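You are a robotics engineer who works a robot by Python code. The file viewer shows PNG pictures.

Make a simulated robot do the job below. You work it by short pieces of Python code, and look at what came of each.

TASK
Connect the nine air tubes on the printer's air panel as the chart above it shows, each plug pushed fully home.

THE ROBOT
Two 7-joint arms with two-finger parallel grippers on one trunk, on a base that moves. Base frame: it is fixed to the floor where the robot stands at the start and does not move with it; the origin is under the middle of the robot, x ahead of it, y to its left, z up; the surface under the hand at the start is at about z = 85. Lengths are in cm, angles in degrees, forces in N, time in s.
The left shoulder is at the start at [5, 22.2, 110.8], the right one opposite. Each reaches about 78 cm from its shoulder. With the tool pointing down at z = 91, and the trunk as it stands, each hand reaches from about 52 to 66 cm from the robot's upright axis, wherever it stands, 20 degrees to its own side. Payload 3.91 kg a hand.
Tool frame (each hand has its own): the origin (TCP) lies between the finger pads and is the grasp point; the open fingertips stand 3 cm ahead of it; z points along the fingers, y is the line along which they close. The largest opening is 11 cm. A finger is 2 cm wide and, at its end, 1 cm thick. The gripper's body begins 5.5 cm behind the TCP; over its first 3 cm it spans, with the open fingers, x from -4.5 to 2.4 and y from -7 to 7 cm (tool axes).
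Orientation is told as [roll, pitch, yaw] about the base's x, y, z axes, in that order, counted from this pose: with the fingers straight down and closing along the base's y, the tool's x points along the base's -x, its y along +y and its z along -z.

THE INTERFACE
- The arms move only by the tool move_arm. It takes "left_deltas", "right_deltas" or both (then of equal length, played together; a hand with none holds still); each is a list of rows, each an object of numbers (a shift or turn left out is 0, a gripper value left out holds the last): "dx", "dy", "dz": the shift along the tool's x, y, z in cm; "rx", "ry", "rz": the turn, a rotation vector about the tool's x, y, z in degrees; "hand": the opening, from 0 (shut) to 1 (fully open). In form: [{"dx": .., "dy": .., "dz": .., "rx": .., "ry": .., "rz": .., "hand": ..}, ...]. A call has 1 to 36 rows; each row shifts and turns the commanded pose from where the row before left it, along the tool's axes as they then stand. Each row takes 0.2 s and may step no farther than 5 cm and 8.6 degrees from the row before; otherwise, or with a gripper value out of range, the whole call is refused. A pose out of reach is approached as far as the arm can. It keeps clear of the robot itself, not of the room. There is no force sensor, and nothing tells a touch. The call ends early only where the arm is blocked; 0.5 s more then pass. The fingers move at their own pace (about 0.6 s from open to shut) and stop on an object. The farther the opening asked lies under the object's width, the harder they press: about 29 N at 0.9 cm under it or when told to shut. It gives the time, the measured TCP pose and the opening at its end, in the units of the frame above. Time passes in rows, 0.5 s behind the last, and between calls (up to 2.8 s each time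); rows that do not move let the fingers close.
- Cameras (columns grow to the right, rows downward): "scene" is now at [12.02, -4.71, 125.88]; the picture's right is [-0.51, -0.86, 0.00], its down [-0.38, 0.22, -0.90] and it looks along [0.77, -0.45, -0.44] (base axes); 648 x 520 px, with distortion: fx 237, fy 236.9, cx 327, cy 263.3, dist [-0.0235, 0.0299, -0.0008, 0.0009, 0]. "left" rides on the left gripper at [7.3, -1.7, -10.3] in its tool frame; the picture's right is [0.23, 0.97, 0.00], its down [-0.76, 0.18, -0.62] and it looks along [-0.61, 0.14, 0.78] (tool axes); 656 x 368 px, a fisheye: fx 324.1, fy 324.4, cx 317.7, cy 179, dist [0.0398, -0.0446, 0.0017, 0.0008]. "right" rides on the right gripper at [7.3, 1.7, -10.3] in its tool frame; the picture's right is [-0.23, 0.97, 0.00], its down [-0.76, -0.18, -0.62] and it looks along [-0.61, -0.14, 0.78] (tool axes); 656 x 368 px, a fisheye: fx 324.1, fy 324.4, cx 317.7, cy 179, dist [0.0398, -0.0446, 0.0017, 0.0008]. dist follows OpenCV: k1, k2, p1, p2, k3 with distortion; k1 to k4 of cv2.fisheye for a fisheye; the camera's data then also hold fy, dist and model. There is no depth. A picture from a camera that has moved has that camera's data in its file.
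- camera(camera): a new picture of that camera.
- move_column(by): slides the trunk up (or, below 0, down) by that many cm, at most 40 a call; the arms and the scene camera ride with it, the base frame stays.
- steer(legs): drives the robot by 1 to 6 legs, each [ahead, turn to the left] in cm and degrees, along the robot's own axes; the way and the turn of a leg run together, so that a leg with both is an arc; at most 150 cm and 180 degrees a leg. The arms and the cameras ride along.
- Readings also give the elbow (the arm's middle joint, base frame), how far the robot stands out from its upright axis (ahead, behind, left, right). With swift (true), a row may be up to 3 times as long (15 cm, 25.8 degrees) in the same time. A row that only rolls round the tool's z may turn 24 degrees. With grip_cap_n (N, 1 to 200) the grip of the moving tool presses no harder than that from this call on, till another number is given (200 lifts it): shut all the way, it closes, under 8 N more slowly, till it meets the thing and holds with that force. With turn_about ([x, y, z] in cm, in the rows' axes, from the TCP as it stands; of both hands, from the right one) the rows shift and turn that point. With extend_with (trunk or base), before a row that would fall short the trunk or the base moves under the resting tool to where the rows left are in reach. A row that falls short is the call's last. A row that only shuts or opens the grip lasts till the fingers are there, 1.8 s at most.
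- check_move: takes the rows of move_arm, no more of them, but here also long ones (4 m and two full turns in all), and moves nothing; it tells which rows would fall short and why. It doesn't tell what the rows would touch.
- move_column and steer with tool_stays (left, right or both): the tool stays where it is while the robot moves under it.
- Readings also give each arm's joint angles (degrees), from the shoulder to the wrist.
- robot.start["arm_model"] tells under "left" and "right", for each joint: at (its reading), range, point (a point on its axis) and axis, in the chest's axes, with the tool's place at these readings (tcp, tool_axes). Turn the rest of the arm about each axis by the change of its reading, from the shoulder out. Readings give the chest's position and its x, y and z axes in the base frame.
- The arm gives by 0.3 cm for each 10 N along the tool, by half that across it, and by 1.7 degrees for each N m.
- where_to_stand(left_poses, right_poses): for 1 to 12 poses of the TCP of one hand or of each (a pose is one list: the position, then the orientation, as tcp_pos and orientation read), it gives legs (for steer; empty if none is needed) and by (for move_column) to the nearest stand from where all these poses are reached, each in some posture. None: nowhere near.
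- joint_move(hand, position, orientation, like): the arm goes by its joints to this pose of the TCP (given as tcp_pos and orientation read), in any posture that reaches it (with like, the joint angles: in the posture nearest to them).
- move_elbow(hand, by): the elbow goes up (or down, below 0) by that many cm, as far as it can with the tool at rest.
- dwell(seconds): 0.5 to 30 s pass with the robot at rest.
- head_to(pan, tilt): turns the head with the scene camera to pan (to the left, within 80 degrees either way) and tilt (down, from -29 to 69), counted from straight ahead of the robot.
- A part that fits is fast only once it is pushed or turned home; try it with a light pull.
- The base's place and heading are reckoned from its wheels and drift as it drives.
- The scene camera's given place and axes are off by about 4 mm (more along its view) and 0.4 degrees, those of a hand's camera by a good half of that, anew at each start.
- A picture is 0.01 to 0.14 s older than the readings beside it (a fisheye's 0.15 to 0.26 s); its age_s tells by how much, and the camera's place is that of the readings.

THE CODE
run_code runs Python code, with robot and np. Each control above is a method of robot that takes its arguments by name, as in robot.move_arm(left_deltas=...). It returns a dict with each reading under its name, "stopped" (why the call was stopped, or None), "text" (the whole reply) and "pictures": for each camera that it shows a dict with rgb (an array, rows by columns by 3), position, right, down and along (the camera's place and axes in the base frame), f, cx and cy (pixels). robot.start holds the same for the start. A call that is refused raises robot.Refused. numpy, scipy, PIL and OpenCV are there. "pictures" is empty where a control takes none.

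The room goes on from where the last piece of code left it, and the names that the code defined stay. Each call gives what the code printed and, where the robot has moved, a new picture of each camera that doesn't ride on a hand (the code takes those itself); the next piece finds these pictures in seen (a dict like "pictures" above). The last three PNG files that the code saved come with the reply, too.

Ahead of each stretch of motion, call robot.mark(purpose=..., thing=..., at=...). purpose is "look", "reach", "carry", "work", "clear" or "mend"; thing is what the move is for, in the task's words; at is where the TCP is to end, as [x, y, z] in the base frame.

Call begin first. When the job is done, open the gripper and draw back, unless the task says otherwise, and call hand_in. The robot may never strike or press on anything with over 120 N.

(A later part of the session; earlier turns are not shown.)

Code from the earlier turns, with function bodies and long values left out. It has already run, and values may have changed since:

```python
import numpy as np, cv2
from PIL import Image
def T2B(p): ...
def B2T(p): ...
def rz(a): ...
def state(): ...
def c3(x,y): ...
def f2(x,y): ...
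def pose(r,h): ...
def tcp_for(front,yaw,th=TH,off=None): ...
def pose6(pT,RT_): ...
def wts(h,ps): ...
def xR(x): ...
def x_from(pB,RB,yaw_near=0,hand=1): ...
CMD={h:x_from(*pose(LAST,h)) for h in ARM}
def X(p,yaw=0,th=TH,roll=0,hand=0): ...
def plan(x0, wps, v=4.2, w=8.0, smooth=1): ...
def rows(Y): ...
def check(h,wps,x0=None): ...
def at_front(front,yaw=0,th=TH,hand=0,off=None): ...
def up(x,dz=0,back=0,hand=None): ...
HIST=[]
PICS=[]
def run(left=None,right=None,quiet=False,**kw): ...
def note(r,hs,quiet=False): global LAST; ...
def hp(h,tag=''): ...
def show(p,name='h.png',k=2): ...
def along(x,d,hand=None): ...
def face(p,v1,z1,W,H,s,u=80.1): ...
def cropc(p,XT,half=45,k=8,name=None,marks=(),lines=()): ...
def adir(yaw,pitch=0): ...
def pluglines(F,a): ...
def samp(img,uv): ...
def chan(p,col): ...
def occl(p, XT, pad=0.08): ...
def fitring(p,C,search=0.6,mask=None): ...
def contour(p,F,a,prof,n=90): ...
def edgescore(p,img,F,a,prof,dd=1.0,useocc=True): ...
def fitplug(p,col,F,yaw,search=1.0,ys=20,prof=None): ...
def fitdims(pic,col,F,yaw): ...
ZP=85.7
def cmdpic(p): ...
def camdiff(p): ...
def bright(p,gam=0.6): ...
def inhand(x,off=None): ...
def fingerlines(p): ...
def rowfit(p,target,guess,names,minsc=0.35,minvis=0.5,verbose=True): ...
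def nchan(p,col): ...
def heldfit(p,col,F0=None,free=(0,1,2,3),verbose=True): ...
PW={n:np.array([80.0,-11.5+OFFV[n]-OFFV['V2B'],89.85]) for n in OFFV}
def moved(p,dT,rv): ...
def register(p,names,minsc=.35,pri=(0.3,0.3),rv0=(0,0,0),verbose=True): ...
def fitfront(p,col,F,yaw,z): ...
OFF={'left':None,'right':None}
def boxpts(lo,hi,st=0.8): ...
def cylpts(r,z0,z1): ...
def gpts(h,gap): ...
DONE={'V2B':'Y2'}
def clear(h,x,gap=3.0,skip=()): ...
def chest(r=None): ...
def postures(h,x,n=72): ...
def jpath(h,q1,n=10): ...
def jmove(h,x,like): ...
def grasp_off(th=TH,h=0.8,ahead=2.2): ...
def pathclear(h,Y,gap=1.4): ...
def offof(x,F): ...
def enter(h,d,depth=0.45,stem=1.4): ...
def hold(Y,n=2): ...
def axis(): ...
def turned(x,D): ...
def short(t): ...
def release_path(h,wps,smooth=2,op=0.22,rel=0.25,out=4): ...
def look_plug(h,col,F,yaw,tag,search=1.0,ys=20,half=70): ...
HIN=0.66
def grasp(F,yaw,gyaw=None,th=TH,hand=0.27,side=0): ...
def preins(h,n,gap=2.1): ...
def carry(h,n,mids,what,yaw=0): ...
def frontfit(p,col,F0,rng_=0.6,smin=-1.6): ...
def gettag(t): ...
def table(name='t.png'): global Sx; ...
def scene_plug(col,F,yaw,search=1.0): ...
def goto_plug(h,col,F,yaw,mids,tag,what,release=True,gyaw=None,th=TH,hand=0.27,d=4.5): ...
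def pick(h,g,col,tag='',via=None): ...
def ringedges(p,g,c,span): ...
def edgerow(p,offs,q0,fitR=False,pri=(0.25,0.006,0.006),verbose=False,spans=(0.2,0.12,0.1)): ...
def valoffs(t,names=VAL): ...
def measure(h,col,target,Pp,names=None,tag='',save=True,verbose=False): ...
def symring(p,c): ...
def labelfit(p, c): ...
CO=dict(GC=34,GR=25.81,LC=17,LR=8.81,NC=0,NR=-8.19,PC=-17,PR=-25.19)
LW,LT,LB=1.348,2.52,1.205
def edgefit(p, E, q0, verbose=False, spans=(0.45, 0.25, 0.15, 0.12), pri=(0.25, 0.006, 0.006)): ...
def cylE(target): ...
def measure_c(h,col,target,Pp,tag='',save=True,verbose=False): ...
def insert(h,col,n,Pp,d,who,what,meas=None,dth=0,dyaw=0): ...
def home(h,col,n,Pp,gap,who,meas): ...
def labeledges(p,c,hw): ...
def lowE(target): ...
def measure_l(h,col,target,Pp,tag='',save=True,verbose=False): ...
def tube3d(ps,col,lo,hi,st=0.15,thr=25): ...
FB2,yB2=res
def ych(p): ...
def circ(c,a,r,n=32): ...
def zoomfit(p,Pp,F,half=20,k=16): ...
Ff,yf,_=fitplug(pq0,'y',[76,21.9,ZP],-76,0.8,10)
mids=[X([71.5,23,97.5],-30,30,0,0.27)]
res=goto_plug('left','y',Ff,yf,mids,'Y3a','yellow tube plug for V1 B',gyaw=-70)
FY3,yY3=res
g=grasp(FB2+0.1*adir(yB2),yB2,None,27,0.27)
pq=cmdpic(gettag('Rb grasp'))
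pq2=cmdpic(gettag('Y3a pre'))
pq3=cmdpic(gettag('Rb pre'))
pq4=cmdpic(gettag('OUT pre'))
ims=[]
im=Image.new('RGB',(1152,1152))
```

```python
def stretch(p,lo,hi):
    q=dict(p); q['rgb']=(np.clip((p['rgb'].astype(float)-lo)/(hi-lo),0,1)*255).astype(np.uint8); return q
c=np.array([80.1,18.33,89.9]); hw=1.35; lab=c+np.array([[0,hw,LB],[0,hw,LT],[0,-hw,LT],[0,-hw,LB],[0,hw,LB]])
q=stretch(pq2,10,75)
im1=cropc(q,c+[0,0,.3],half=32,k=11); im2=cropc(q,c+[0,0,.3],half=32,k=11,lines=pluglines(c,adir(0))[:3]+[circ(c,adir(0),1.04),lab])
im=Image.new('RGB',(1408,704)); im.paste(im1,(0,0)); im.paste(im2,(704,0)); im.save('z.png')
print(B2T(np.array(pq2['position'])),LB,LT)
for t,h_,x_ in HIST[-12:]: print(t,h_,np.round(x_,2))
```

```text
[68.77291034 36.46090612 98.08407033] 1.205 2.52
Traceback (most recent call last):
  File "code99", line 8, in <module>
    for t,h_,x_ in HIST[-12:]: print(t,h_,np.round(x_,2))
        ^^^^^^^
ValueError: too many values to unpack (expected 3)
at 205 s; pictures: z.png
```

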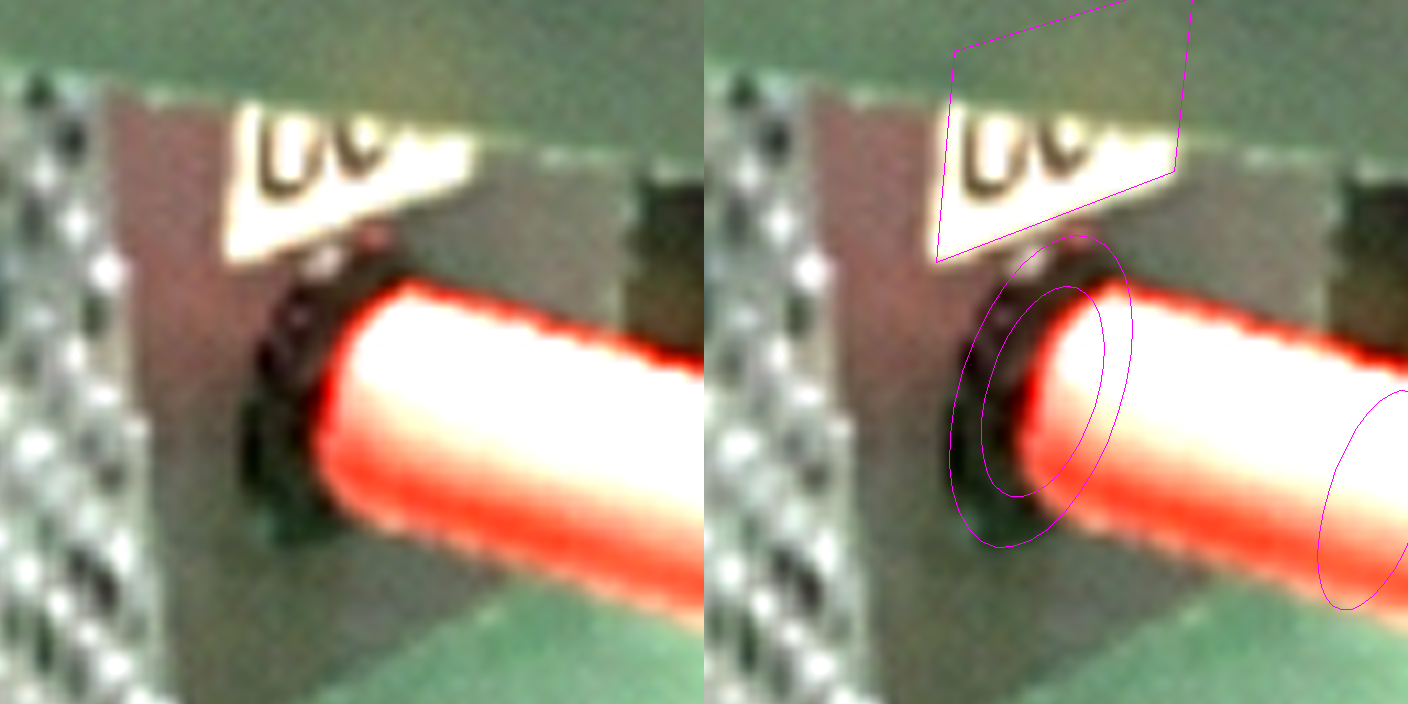

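```python
print([q['tag'] for q in PICS])
_hp=hp
def remeasure(tag):
    global hp
    q=gettag(tag); n=tag.split()[0]; col={'Y':'y','B':'b','R':'r'}[DONE[n][0]]; h=q['hand']
    meas=measure_c if n in CO else measure_l
    hp=lambda h,t='':q; o=OFF[h]; OFF[h]=grasp_off(q['cmd'][4],HIN)
    try: r=meas(h,col,n,np.array(PW[n],float)-([.3,0,0] if 'pull' in tag else [0,0,0]),tag=tag,save=False)
    except Exception as e: print(tag,'err',e); r=None
    finally: hp=_hp; OFF[h]=o
    return r
for q in PICS:
    t=q['tag']
    if ('pull' in t) and t.split()[0] in DONE:
        print(q['hand'],'cmd u %.2f err'%q['cmd'][0],(q['read'][:6]-q['cmd'][:6]).round(2),end=' '); remeasure(t)
```

```text
['Y2a pre', 'Y2a grasp', 'V2B pre', 'V2B mouth', 'V2B in', 'V2B pull', 'wait', 'B4a pre', 'B4a grasp', 'V4A pre', 'V4A enter', 'V4A back', 'V4A back2', 'V4A enter2', 'V4A enter2b', 'V4A enter3', 'V4A home', 'V4A pull', 'Y4a pre', 'Y4a grasp', 'Y4a again', 'Y4a towed', 'Y4a grasp', 'V4B pre', 'V4B enter', 'V4B pull', 'B1a pre', 'B1a grasp', 'V3A pre', 'V3A pre2', 'V3A enter', 'V3A pull', 'Y1a pre', 'Y1a grasp', 'V3B pre', 'V3B enter', 'V3B pull', 'B3a pre', 'B3a grasp', 'V2A pre', 'V2A enter', 'V2A pull', 'B4b pre', 'B4b grasp', 'NC pre', 'NC pre2', 'NC enter', 'NC pull', 'Y2b pre', 'Y2b grasp', 'PR pre', 'PR enter', 'PR pull', 'B3b pre', 'B3b grasp', 'PC pre', 'PC enter', 'PC pull', 'Y4b pre', 'Y4b grasp', 'NR pre', 'NR enter', 'NR pull', 'Ra pre', 'Ra grasp', 'P pre', 'P pre2', 'P enter', 'P pull', 'park', 'B2a pre', 'Rb pre', 'Rb grasp', 'OUT pre', 'OUT enter', 'OUT pull', 'Y3a pre', 'B2a grasp']
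left cmd u 76.98 err [ 0.34 -0.1   0.16 -0.14  0.7  -0.18] V2B pull camdiff [ 0.2  -0.01 -0.11] [-0.15 -0.52 -0.12] port [ 79.86 -11.41  89.78] port-plug [ 0.063  0.039 -0.062] off [-1.39  0.01  3.48] res 0.09
right cmd u 76.41 err [ 0.37  0.16 -0.07 -0.09  0.2   0.08] V4A pull camdiff [ 0.36 -0.15  0.12] [ 0.19 -0.22  0.05] port [ 79.85 -23.01  89.99] port-plug [-0.206  0.011  0.026] off [-1.33 -0.01  4.09] res 0.11
right cmd u 76.70 err [ 0.46 -0.09 -0.04 -0.04  0.3  -0.18] V4B pull camdiff [ 0.36 -0.2   0.03] [-0.1  -0.28 -0.01] port [ 79.69 -26.64  89.92] port-plug [0.089 0.003 0.032] off [-1.46 -0.    3.51] res 0.09
right cmd u 77.18 err [ 0.46  0.08  0.1   0.06  0.7  -0.18] V3A pull camdiff [ 0.29 -0.23 -0.04] [-0.   -0.51  0.02] port [ 79.72 -15.35  89.95] port-plug [-0.02   0.032  0.051] off [-1.16  0.01  3.36] res 0.10
right cmd u 77.10 err [ 0.44  0.04 -0.03  0.4   0.3   0.09] V3B pull camdiff [ 0.39 -0.26 -0.06] [ 0.07 -0.62  0.29] port [ 79.69 -19.19  89.99] port-plug [-0.058  0.013  0.066] off [-1.24  0.03  3.4 ] res 0.08
right cmd u 77.42 err [0.2  0.06 0.11 0.14 0.3  0.18] V2A pull camdiff [ 0.31 -0.11  0.14] [ 0.3  -0.4   0.05] port [79.94 -7.85 89.93] port-plug [ 0.135 -0.006 -0.053] off [-1.01  0.02  3.28] res 0.10
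right cmd u 76.68 err [ 0.31 -0.   -0.08 -0.1   0.5   0.09] NC pull camdiff [ 0.59 -0.08 -0.17] [ 0.31 -0.57 -0.09] port [ 79.71 -14.59 101.78] port-plug [-0.193  0.026  0.143] off [-1.64 -0.06  3.71] res 0.06
right cmd u 77.08 err [ 0.51  0.14 -0.13  0.2   0.5   0.09] PR pull camdiff [ 0.32 -0.09 -0.21] [ 0.11 -0.58  0.2 ] port [ 79.72 -39.92 101.9 ] port-plug [0.004 0.03  0.001] off [-1.22 -0.01  3.39] res 0.09
right cmd u 76.76 err [ 0.45  0.11 -0.26  0.15  0.4   0.  ] PC pull camdiff [ 0.55 -0.05 -0.18] [ 0.05 -0.29  0.19] port [ 79.73 -31.74 101.97] port-plug [ 0.073 -0.02   0.036] off [-1.45  0.01  3.51] res 0.11
right cmd u 77.17 err [ 0.4   0.   -0.15  0.2   0.4   0.09] NR pull camdiff [ 0.32  0.   -0.17] [ 0.18 -0.46  0.19] port [ 79.75 -22.83 101.86] port-plug [0.    0.048 0.007] off [-1.17  0.01  3.37] res 0.10
right cmd u 76.94 err [ 0.48  0.12 -0.09  0.2   0.1   0.09] P pull camdiff [ 0.55 -0.01 -0.11] [ 0.21 -0.24  0.04] port [79.69  4.09 90.13] port-plug [-0.033  0.02   0.061] off [-1.36 -0.    3.46] res 0.08
left cmd u 76.61 err [0.35 0.06 0.13 0.05 0.5  0.  ] OUT pull camdiff [ 0.33 -0.05 -0.23] [ 0.19 -0.36  0.16] port [79.88 18.4  89.88] port-plug [0.165 0.044 0.028] off [-1.19  0.04  3.73] res 0.11
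at 205 s; pictures: none, as the robot has not moved
```

```python
x=CMD['right'].copy()
mids=[(up(x,5,1.5),2.5),X([62,-47,103],-40,27,0,0),X([59,-28,108],-22,27,0,0),X([61,-8,104],-5,27,0,0),X([68,-0.5,97],0,27,0,0)]
ok=carry('right','V1A',mids,'blue tube plug to V1 A')
if ok: p,Pp,F=measure_l('right','b','V1A',PW['V1A'],tag='pre',verbose=True); zoomfit(p,Pp,F); table()
```

```text
25 (1.83, 'P', 23) 23 rows: every row is in reach
right t=210.3 cmd [75.26 -0.13 92.4   0.   27.    0.    0.  ] err [-0.06 -0.02  0.1   0.14 -0.1   0.18] gap 1.25 q [79.6, 4.0, -90.7, 66.8, 55.6, -74.4, 70.4] chest z 117.79
{np.str_('P'): 33, np.str_('OUT'): 44, np.str_('V1A'): 12, np.str_('V1B'): 0, np.str_('V2A'): 31, np.str_('V2B'): 32, np.str_('V3A'): 29, np.str_('V3B'): 22, np.str_('V4A'): 20, np.str_('V4B'): 17} med 0.40 yaw -0.02 slope 0.00
pre camdiff [ 0.   -0.22  0.1 ] [ 0.13 -0.01  0.01] port [80.12 -0.09 89.98] port-plug [2.155 0.024 0.052] off [-1.29  0.02  3.43] res 0.09
at 210 s; pictures: scene, c.png, z.png, t.png
```

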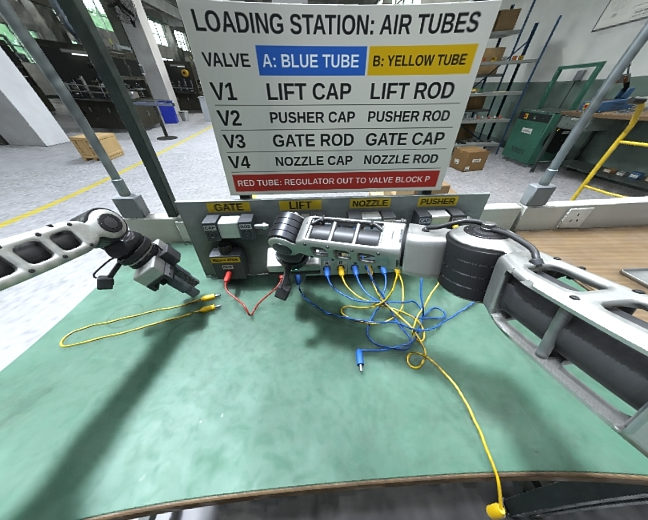

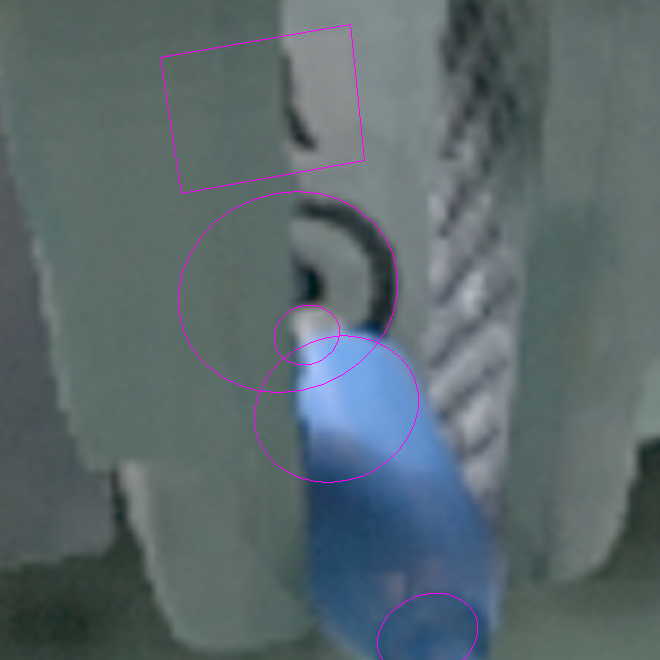

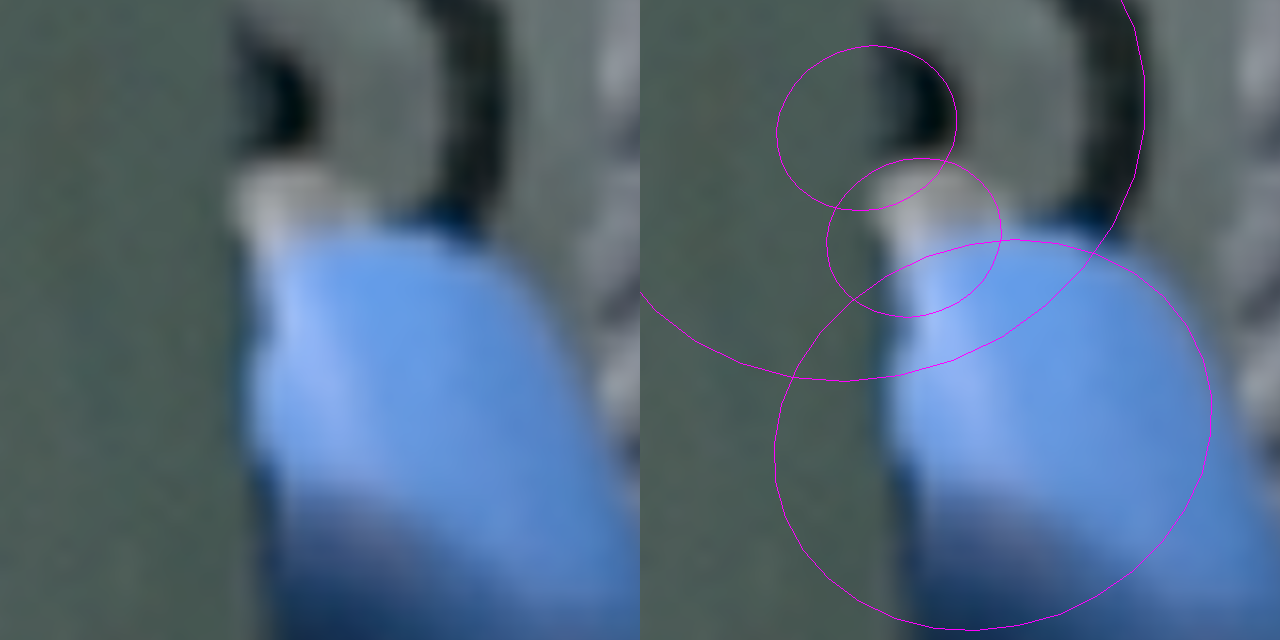

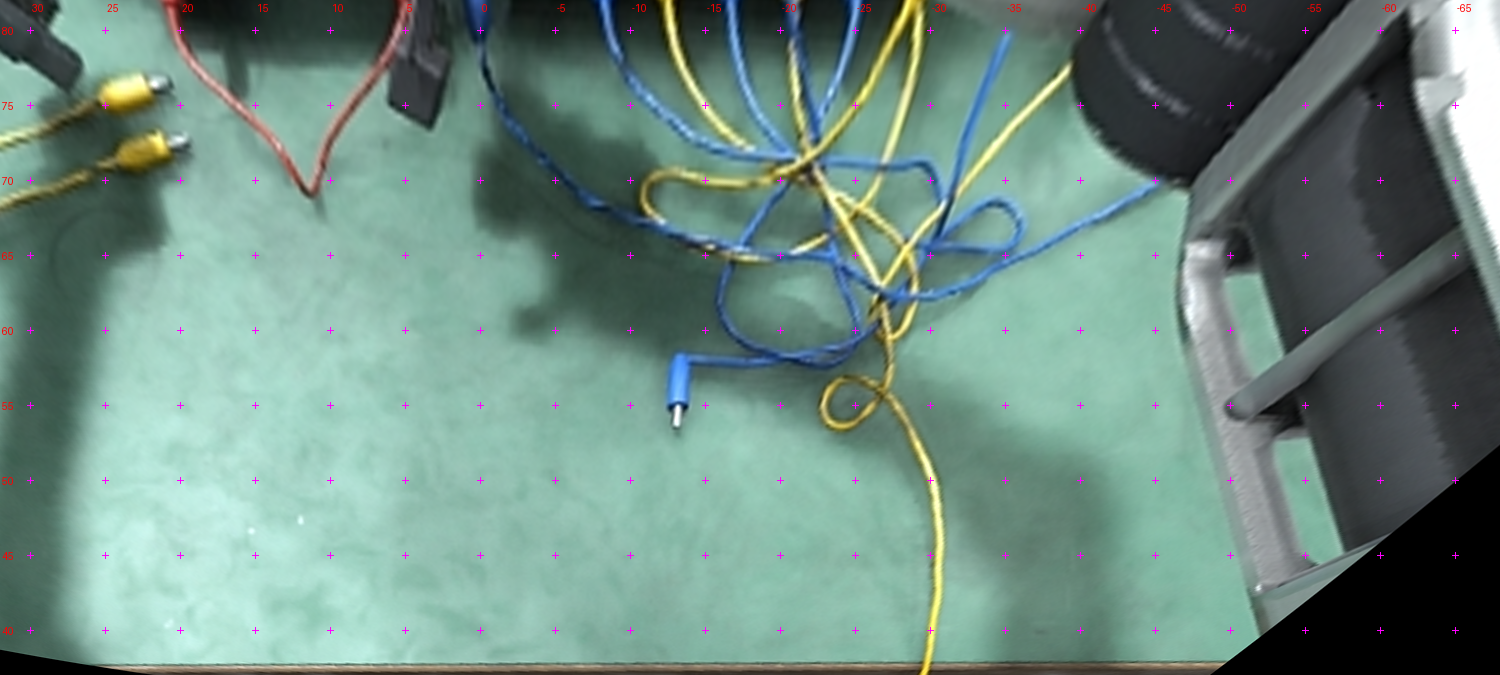

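```python
def home(h,col,n,Pp,gap,who,meas,over=0.45):
    x=CMD[h].copy(); x[0]+=gap+over
    r=run(**{h:hold(plan(CMD[h],[(x,0.5)],smooth=0),1)}); push=HIST[-1][2][0]-x[0]
    x=CMD[h].copy(); x[0]-=min(-push+0.48,1.25)
    r=run(**{h:hold(plan(CMD[h],[(x,1.3)],smooth=0),2)}); pull=HIST[-1][2][0]-x[0]
    p,Pq,F=meas(h,col,n,Pp-[.3,0,0],tag='pull'); ok=abs((Pq-F)[0])<0.22 and Pq[0]<Pp[0]-0.15
    d=Pq-F; print('push err %.2f pull err %.2f gap %.2f'%(push,pull,d[0]+d[2]/np.tan(np.radians(57.7-CMD[h][4]))),'HOME' if ok else 'CHECK')
    if ok: DONE[n]=who
    return ok,Pq,F
ok,Pq,F=insert('right','b','V1A',Pp,(Pp-F)+[0,0,0.02],'B2','push blue plug into V1 A',meas=measure_l); table()
print(ok)
```

```text
right t=211.6 cmd [76.61 -0.11 92.47  0.   27.    0.    0.  ] err [-0.11  0.01 -0.02 -0.19 -0.3  -0.09] gap 1.25 q [79.5, 2.3, -90.1, 61.9, 56.3, -73.2, 67.4] chest z 117.79
enter camdiff [ 0.07 -0.06  0.04] [-0.03  0.21 -0.17] port [80.23 -0.09 90.05] port-plug [0.919 0.011 0.05 ] off [-1.29  0.01  3.42] res 0.01
right t=212.8 cmd [77.98 -0.11 92.47  0.   27.    0.    0.  ] err [-0.38  0.09 -0.02 -0.19 -0.6  -0.09] gap 1.25 q [79.5, 0.5, -89.4, 57.1, 57.1, -72.3, 64.3] chest z 117.81
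right t=213.5 cmd [77.13 -0.11 92.47  0.   27.    0.    0.  ] err [ 0.37 -0.09 -0.11 -0.2   0.5  -0.09] gap 1.25 q [79.3, 1.4, -89.7, 59.3, 55.7, -72.1, 65.9] chest z 117.77
pull camdiff [ 0.38 -0.17 -0.03] [-0.05 -0.54 -0.02] port [79.73 -0.09 90.07] port-plug [-0.093  0.007  0.063] off [-1.28  0.02  3.42] res 0.19
push err -0.38 pull err 0.37 gap 0.01 HOME
True
at 214 s; pictures: scene, c.png, t.png
```

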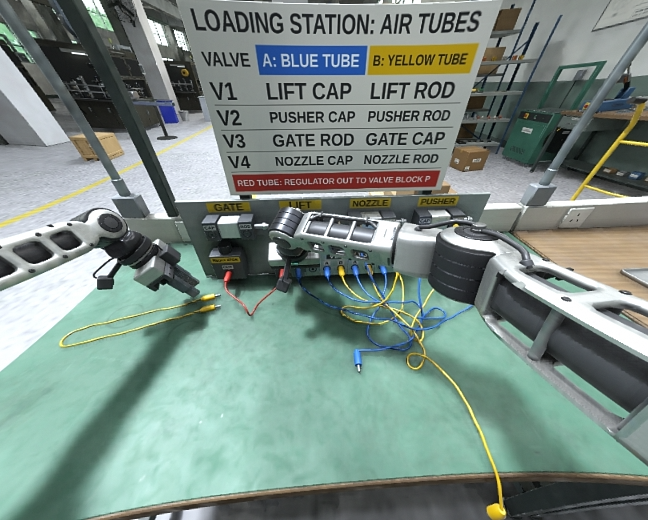

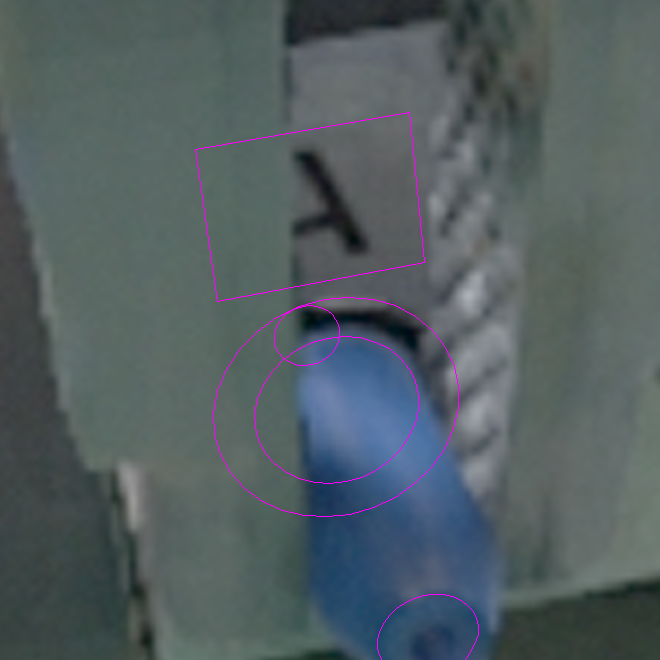

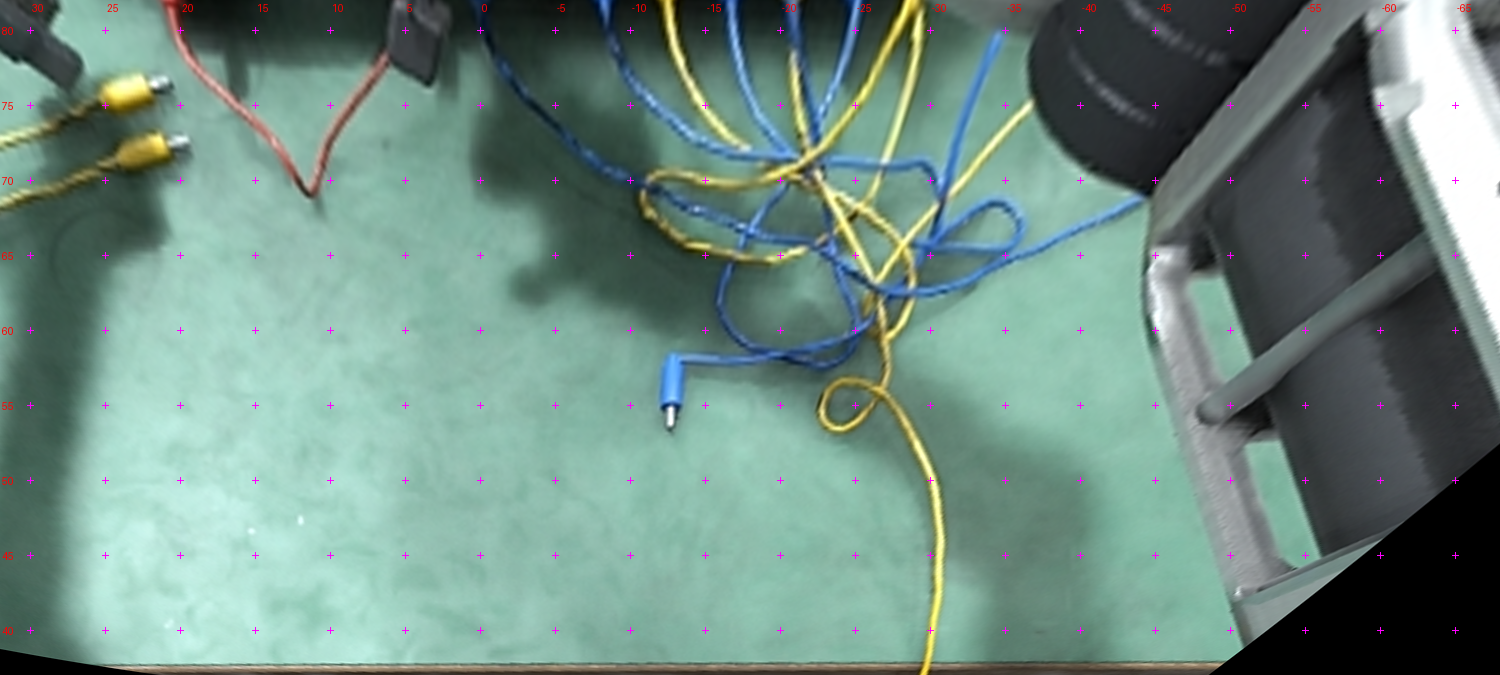

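```python
pl=hp('left','wait2'); show(pl)
cropc(pl,[71,-50,85.7],half=50,k=9,name='c.png',marks=[[70,-50,85.7],[70,-55,85.7],[75,-50,85.7],[65,-50,85.7]])
print(fitplug(cmdpic(gettag('B2a pre')),'b',[72.3,-56.5,ZP],-50,1.2,10))
```

```text
(array([ 72.38763842, -56.63803391,  85.7       ]), np.float64(-47.41033213401057), np.float64(5.727267388705589))
at 214 s; pictures: h.png, c.png
```

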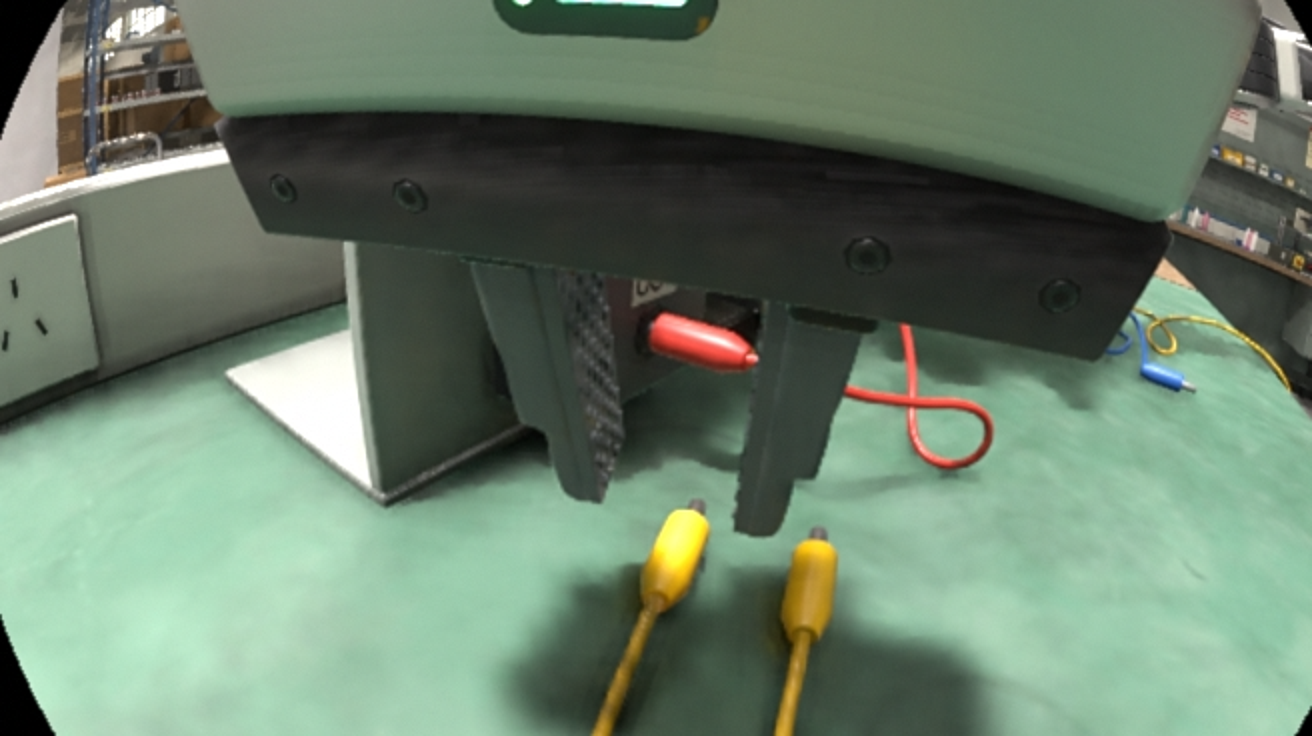

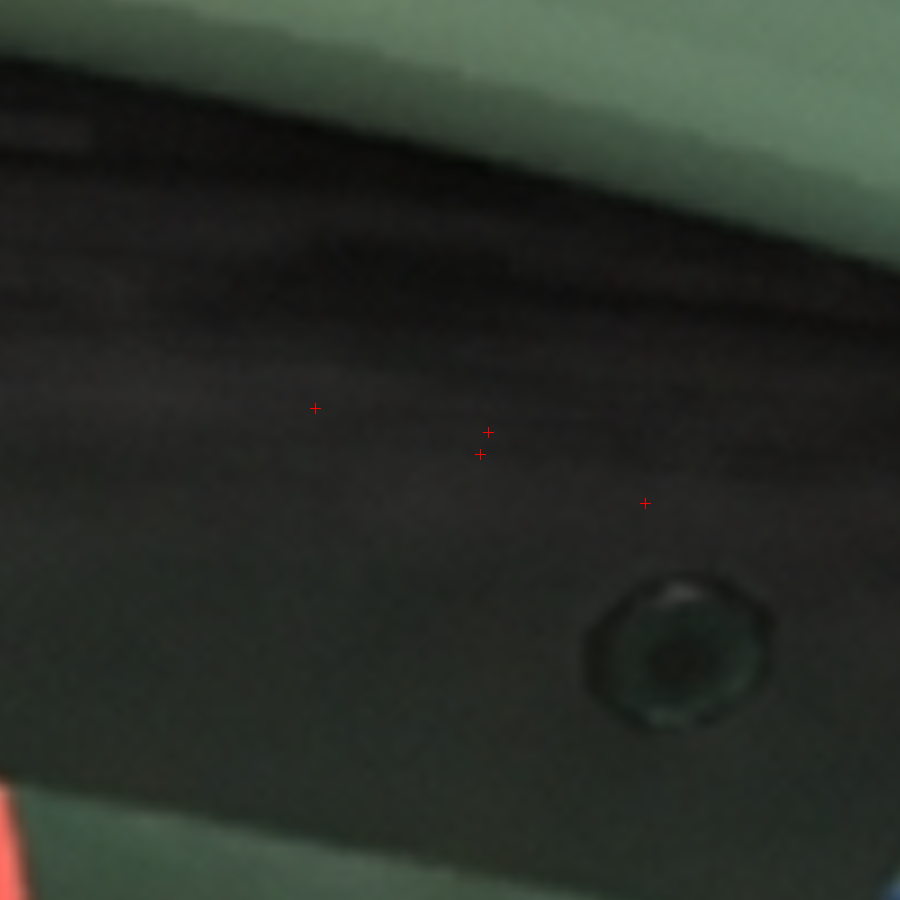

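```python
mids=[X([66,-3,104],-5,27,0,0.27),X([60.5,-25,107],-20,27,0,0.27),X([63,-44,103],-42,27,0,0.27)]
res=goto_plug('right','b',np.array([73,-54,ZP]),-52,mids,'B2b','blue tube plug for LIFT CAP',d=7); print(res); table()
```

```text
23 (3.74, 'valves', 0) 20 rows: every row is in reach
right t=218.7 cmd [ 69.4  -49.39  94.3  -52.    27.     0.     0.27] err [ 0.19 -0.06 -0.09  0.05  0.    0.  ] gap 2.95 q [75.1, 68.0, -83.1, 90.5, 57.5, -77.9, 81.4] chest z 117.9
plug [ 71.49 -50.82  85.7 ] -64.5 5.8 camdiff (array([ 0.08, -0.16,  0.06]), array([-0.07,  0.02, -0.05]))
(array([ 71.48546733, -50.81682449,  85.7       ]), np.float64(-64.54786804965048))
at 219 s; pictures: scene, h.png, c.png, t.png
```

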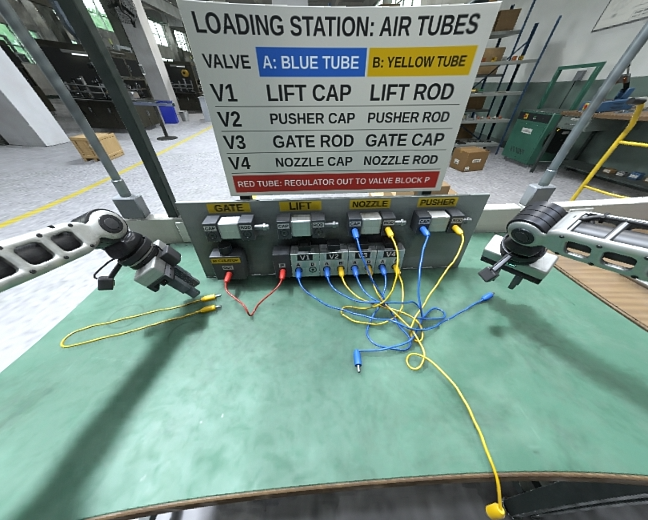

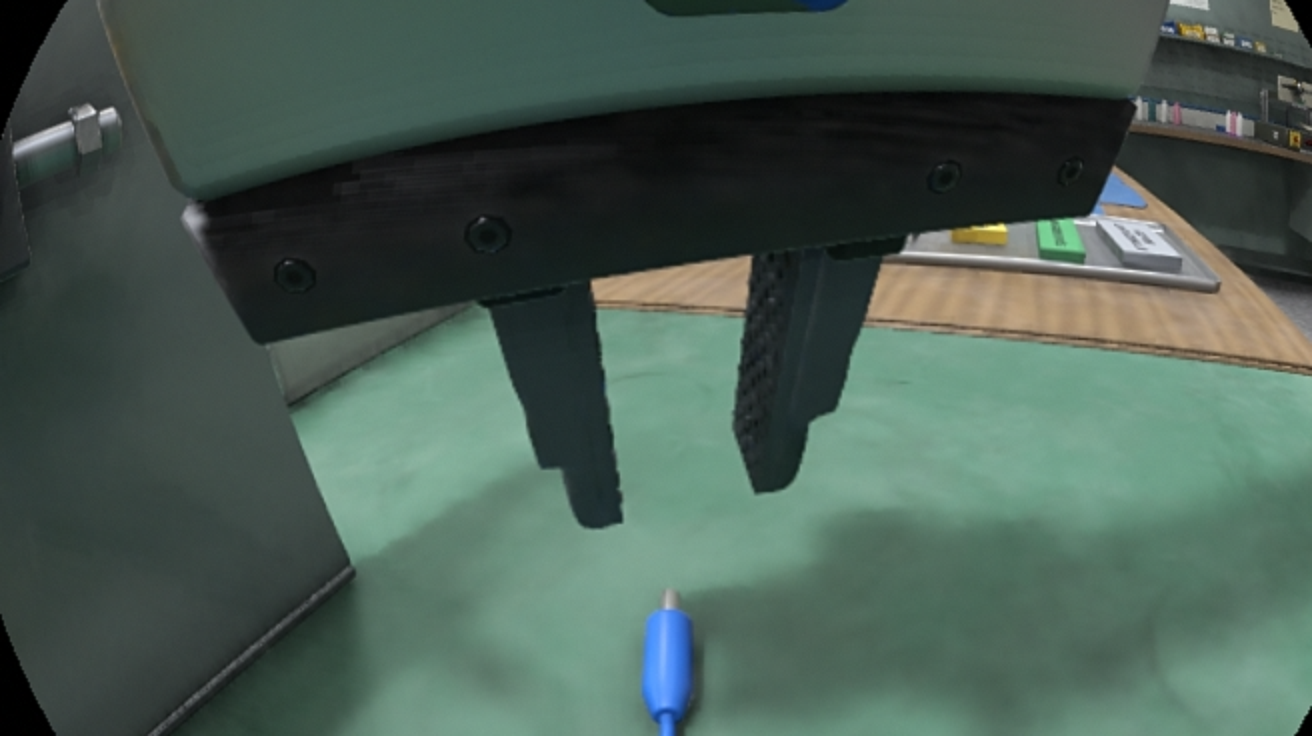

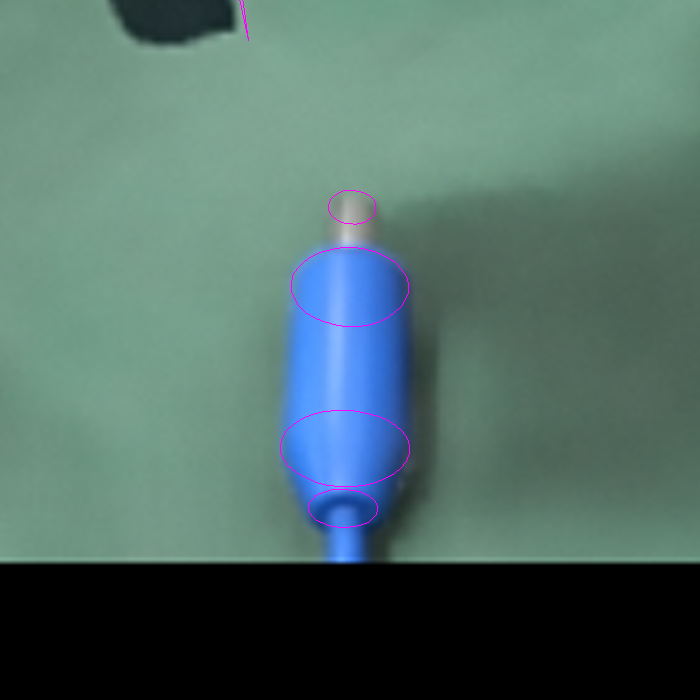

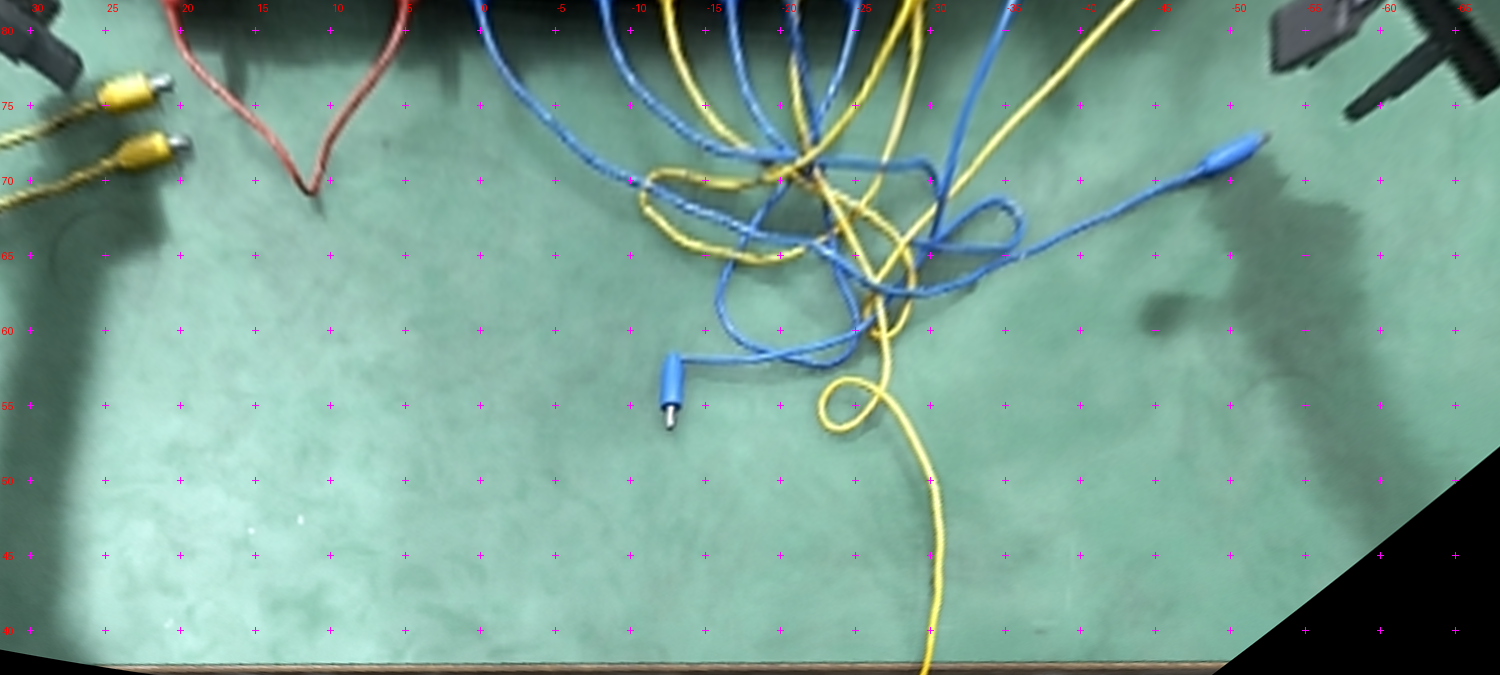

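```python
FB2b,yB2b=res
FY3,yY3=look_plug('left','y',FY3,yY3,'Y3a2',search=.4,ys=10)
g=grasp(FY3+0.1*adir(yY3),yY3,-71,27,0.27)
robot.mark(purpose='reach',thing='yellow tube plug for V1 B',at=list(T2B(g[:3])))
ok=pick('left',g,'y','Y3a')
if ok:
    x=CMD['left'].copy()
    mids=[(up(x,5,2.0)+[-1,0,0,0,0,0,0],2.5),X([66,19,101],-48,27,0,0),X([64,5,102],-20,27,0,0),X([68,-3.3,97.5],0,27,0,0)]
    ok=carry('left','V1B',mids,'yellow tube plug to V1 B')
    if ok: p,Pp,F=measure_l('left','y','V1B',PW['V1B'],tag='pre',verbose=True); show(p); table()
```

```text
plug [75.75 22.16 85.7 ] -73.5 6.23 camdiff (array([-0.03,  0.02, -0.  ]), array([-0.02, -0.04,  0.2 ]))
left t=220.2 cmd [ 74.98  24.61  88.07 -71.    27.     0.     0.  ] err [-0.02 -0.01  0.19 -0.05  0.1   0.  ] gap 1.24 q [71.1, 39.8, -79.6, 53.6, 104.8, -67.6, -67.3] chest z 117.9
camdiff [-0.1  -0.1  -0.16] [-0.07 -0.16 -0.04]
OFF [-1.39  0.03  3.48] along 0.15 ok True
18 (1.37, 'V2A', 16) 16 rows: every row is in reach
left t=224.6 cmd [75.18 -3.93 92.4   0.   27.    0.    0.  ] err [-0.04 -0.05  0.06 -0.2   0.   -0.09] gap 1.27 q [79.1, 6.2, -90.5, 69.4, 55.8, -72.3, 66.1] chest z 118.07
{np.str_('P'): 44, np.str_('OUT'): 44, np.str_('V1A'): 0, np.str_('V1B'): 10, np.str_('V2A'): 14, np.str_('V2B'): 31, np.str_('V3A'): 34, np.str_('V3B'): 33, np.str_('V4A'): 33, np.str_('V4B'): 11} med 0.45 yaw 0.13 slope -0.08
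pre camdiff [-0.08 -0.01 -0.02] [-0.21  0.14 -0.29] port [80.32 -3.89 89.89] port-plug [ 2.375  0.041 -0.037] off [-1.35  0.    3.45] res 0.16
at 225 s; pictures: scene, c.png, h.png, t.png
```

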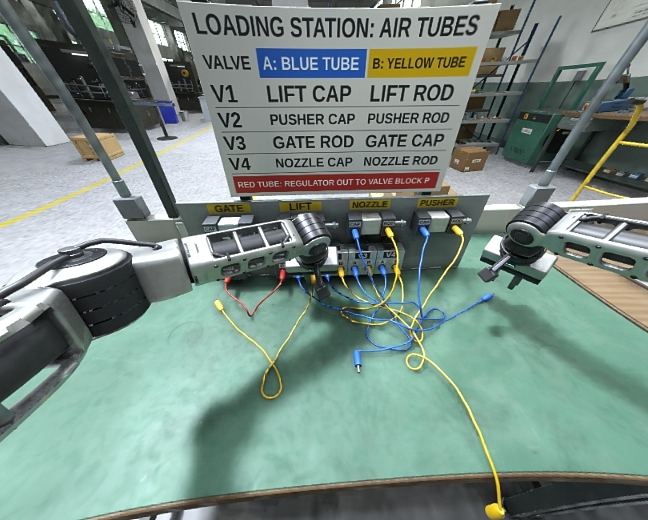

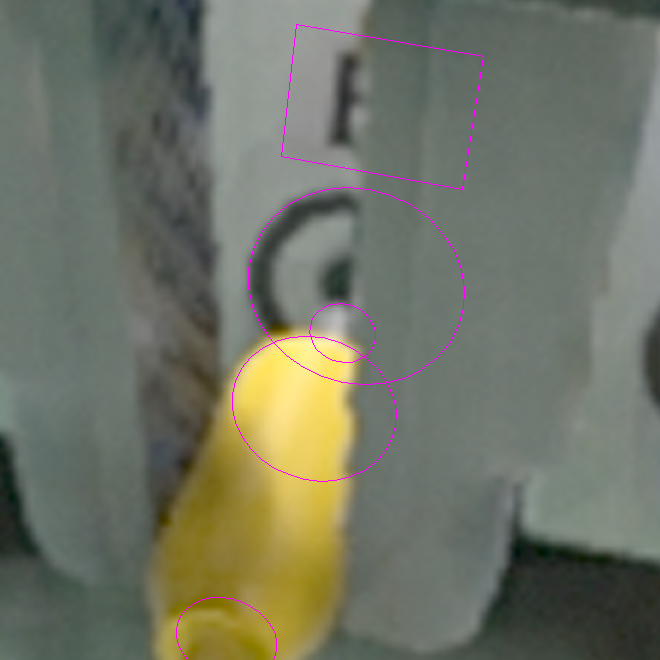

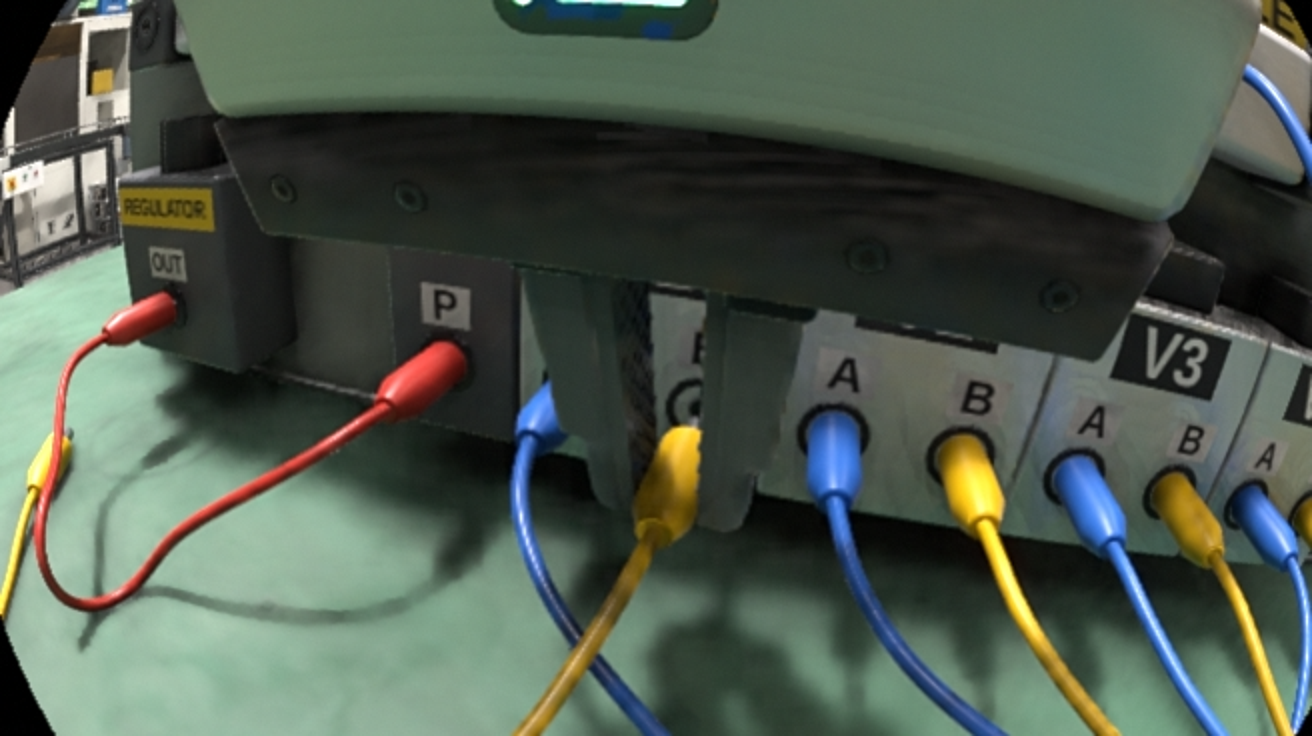

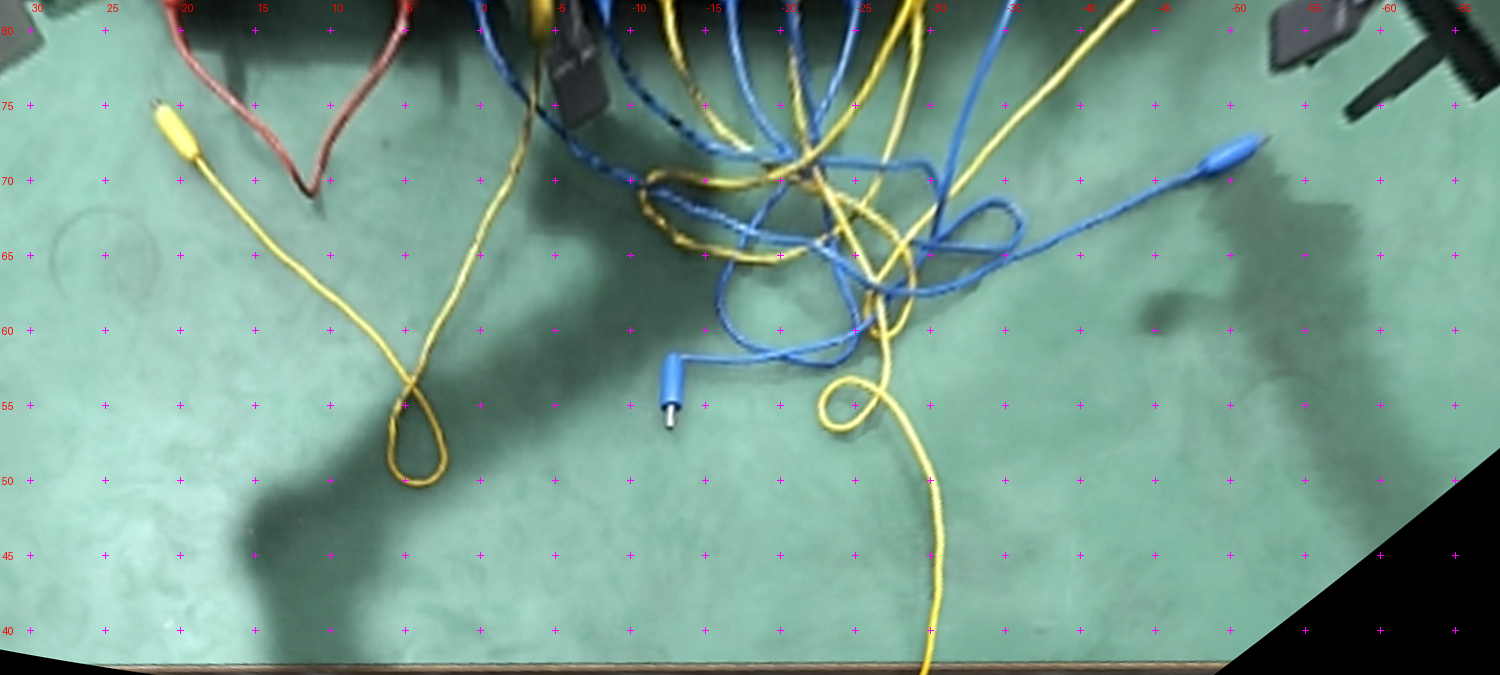

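```python
ok,Pq,F=insert('left','y','V1B',Pp,(Pp-F)+[-0.05,0,0.06],'Y3','push yellow plug into V1 B',meas=measure_l); table()
print(ok); show(PICS[-1])
```

```text
left t=226.1 cmd [76.7  -3.89 92.42  0.   27.    0.    0.  ] err [-0.14 -0.03  0.17 -0.24 -0.2  -0.18] gap 1.27 q [79.0, 4.5, -89.8, 64.4, 56.7, -71.0, 62.7] chest z 118.08
enter camdiff [-0.18  0.05 -0.06] [-0.17  0.36 -0.2 ] port [80.4  -3.9  89.97] port-plug [ 0.968 -0.03   0.018] off [-1.31  0.01  3.44] res 0.04
left t=227.0 cmd [78.12 -3.89 92.42  0.   27.    0.    0.  ] err [-0.55 -0.06  0.08 -0.15 -0.8   0.  ] gap 1.26 q [80.2, 2.5, -90.9, 59.3, 59.8, -69.6, 60.0] chest z 117.87
left t=227.7 cmd [77.09 -3.89 92.42  0.   27.    0.    0.  ] err [ 0.32  0.01  0.07 -0.14  0.4  -0.18] gap 1.26 q [80.0, 3.7, -91.2, 62.2, 57.9, -69.4, 62.2] chest z 117.95
pull camdiff [ 0.32 -0.05 -0.11] [-0.14 -0.33 -0.17] port [79.87 -3.88 89.96] port-plug [ 0.064 -0.006  0.006] off [-1.3   0.01  3.43] res 0.01
push err -0.55 pull err 0.32 gap 0.07 HOME
True
at 228 s; pictures: scene, c.png, t.png, h.png
```

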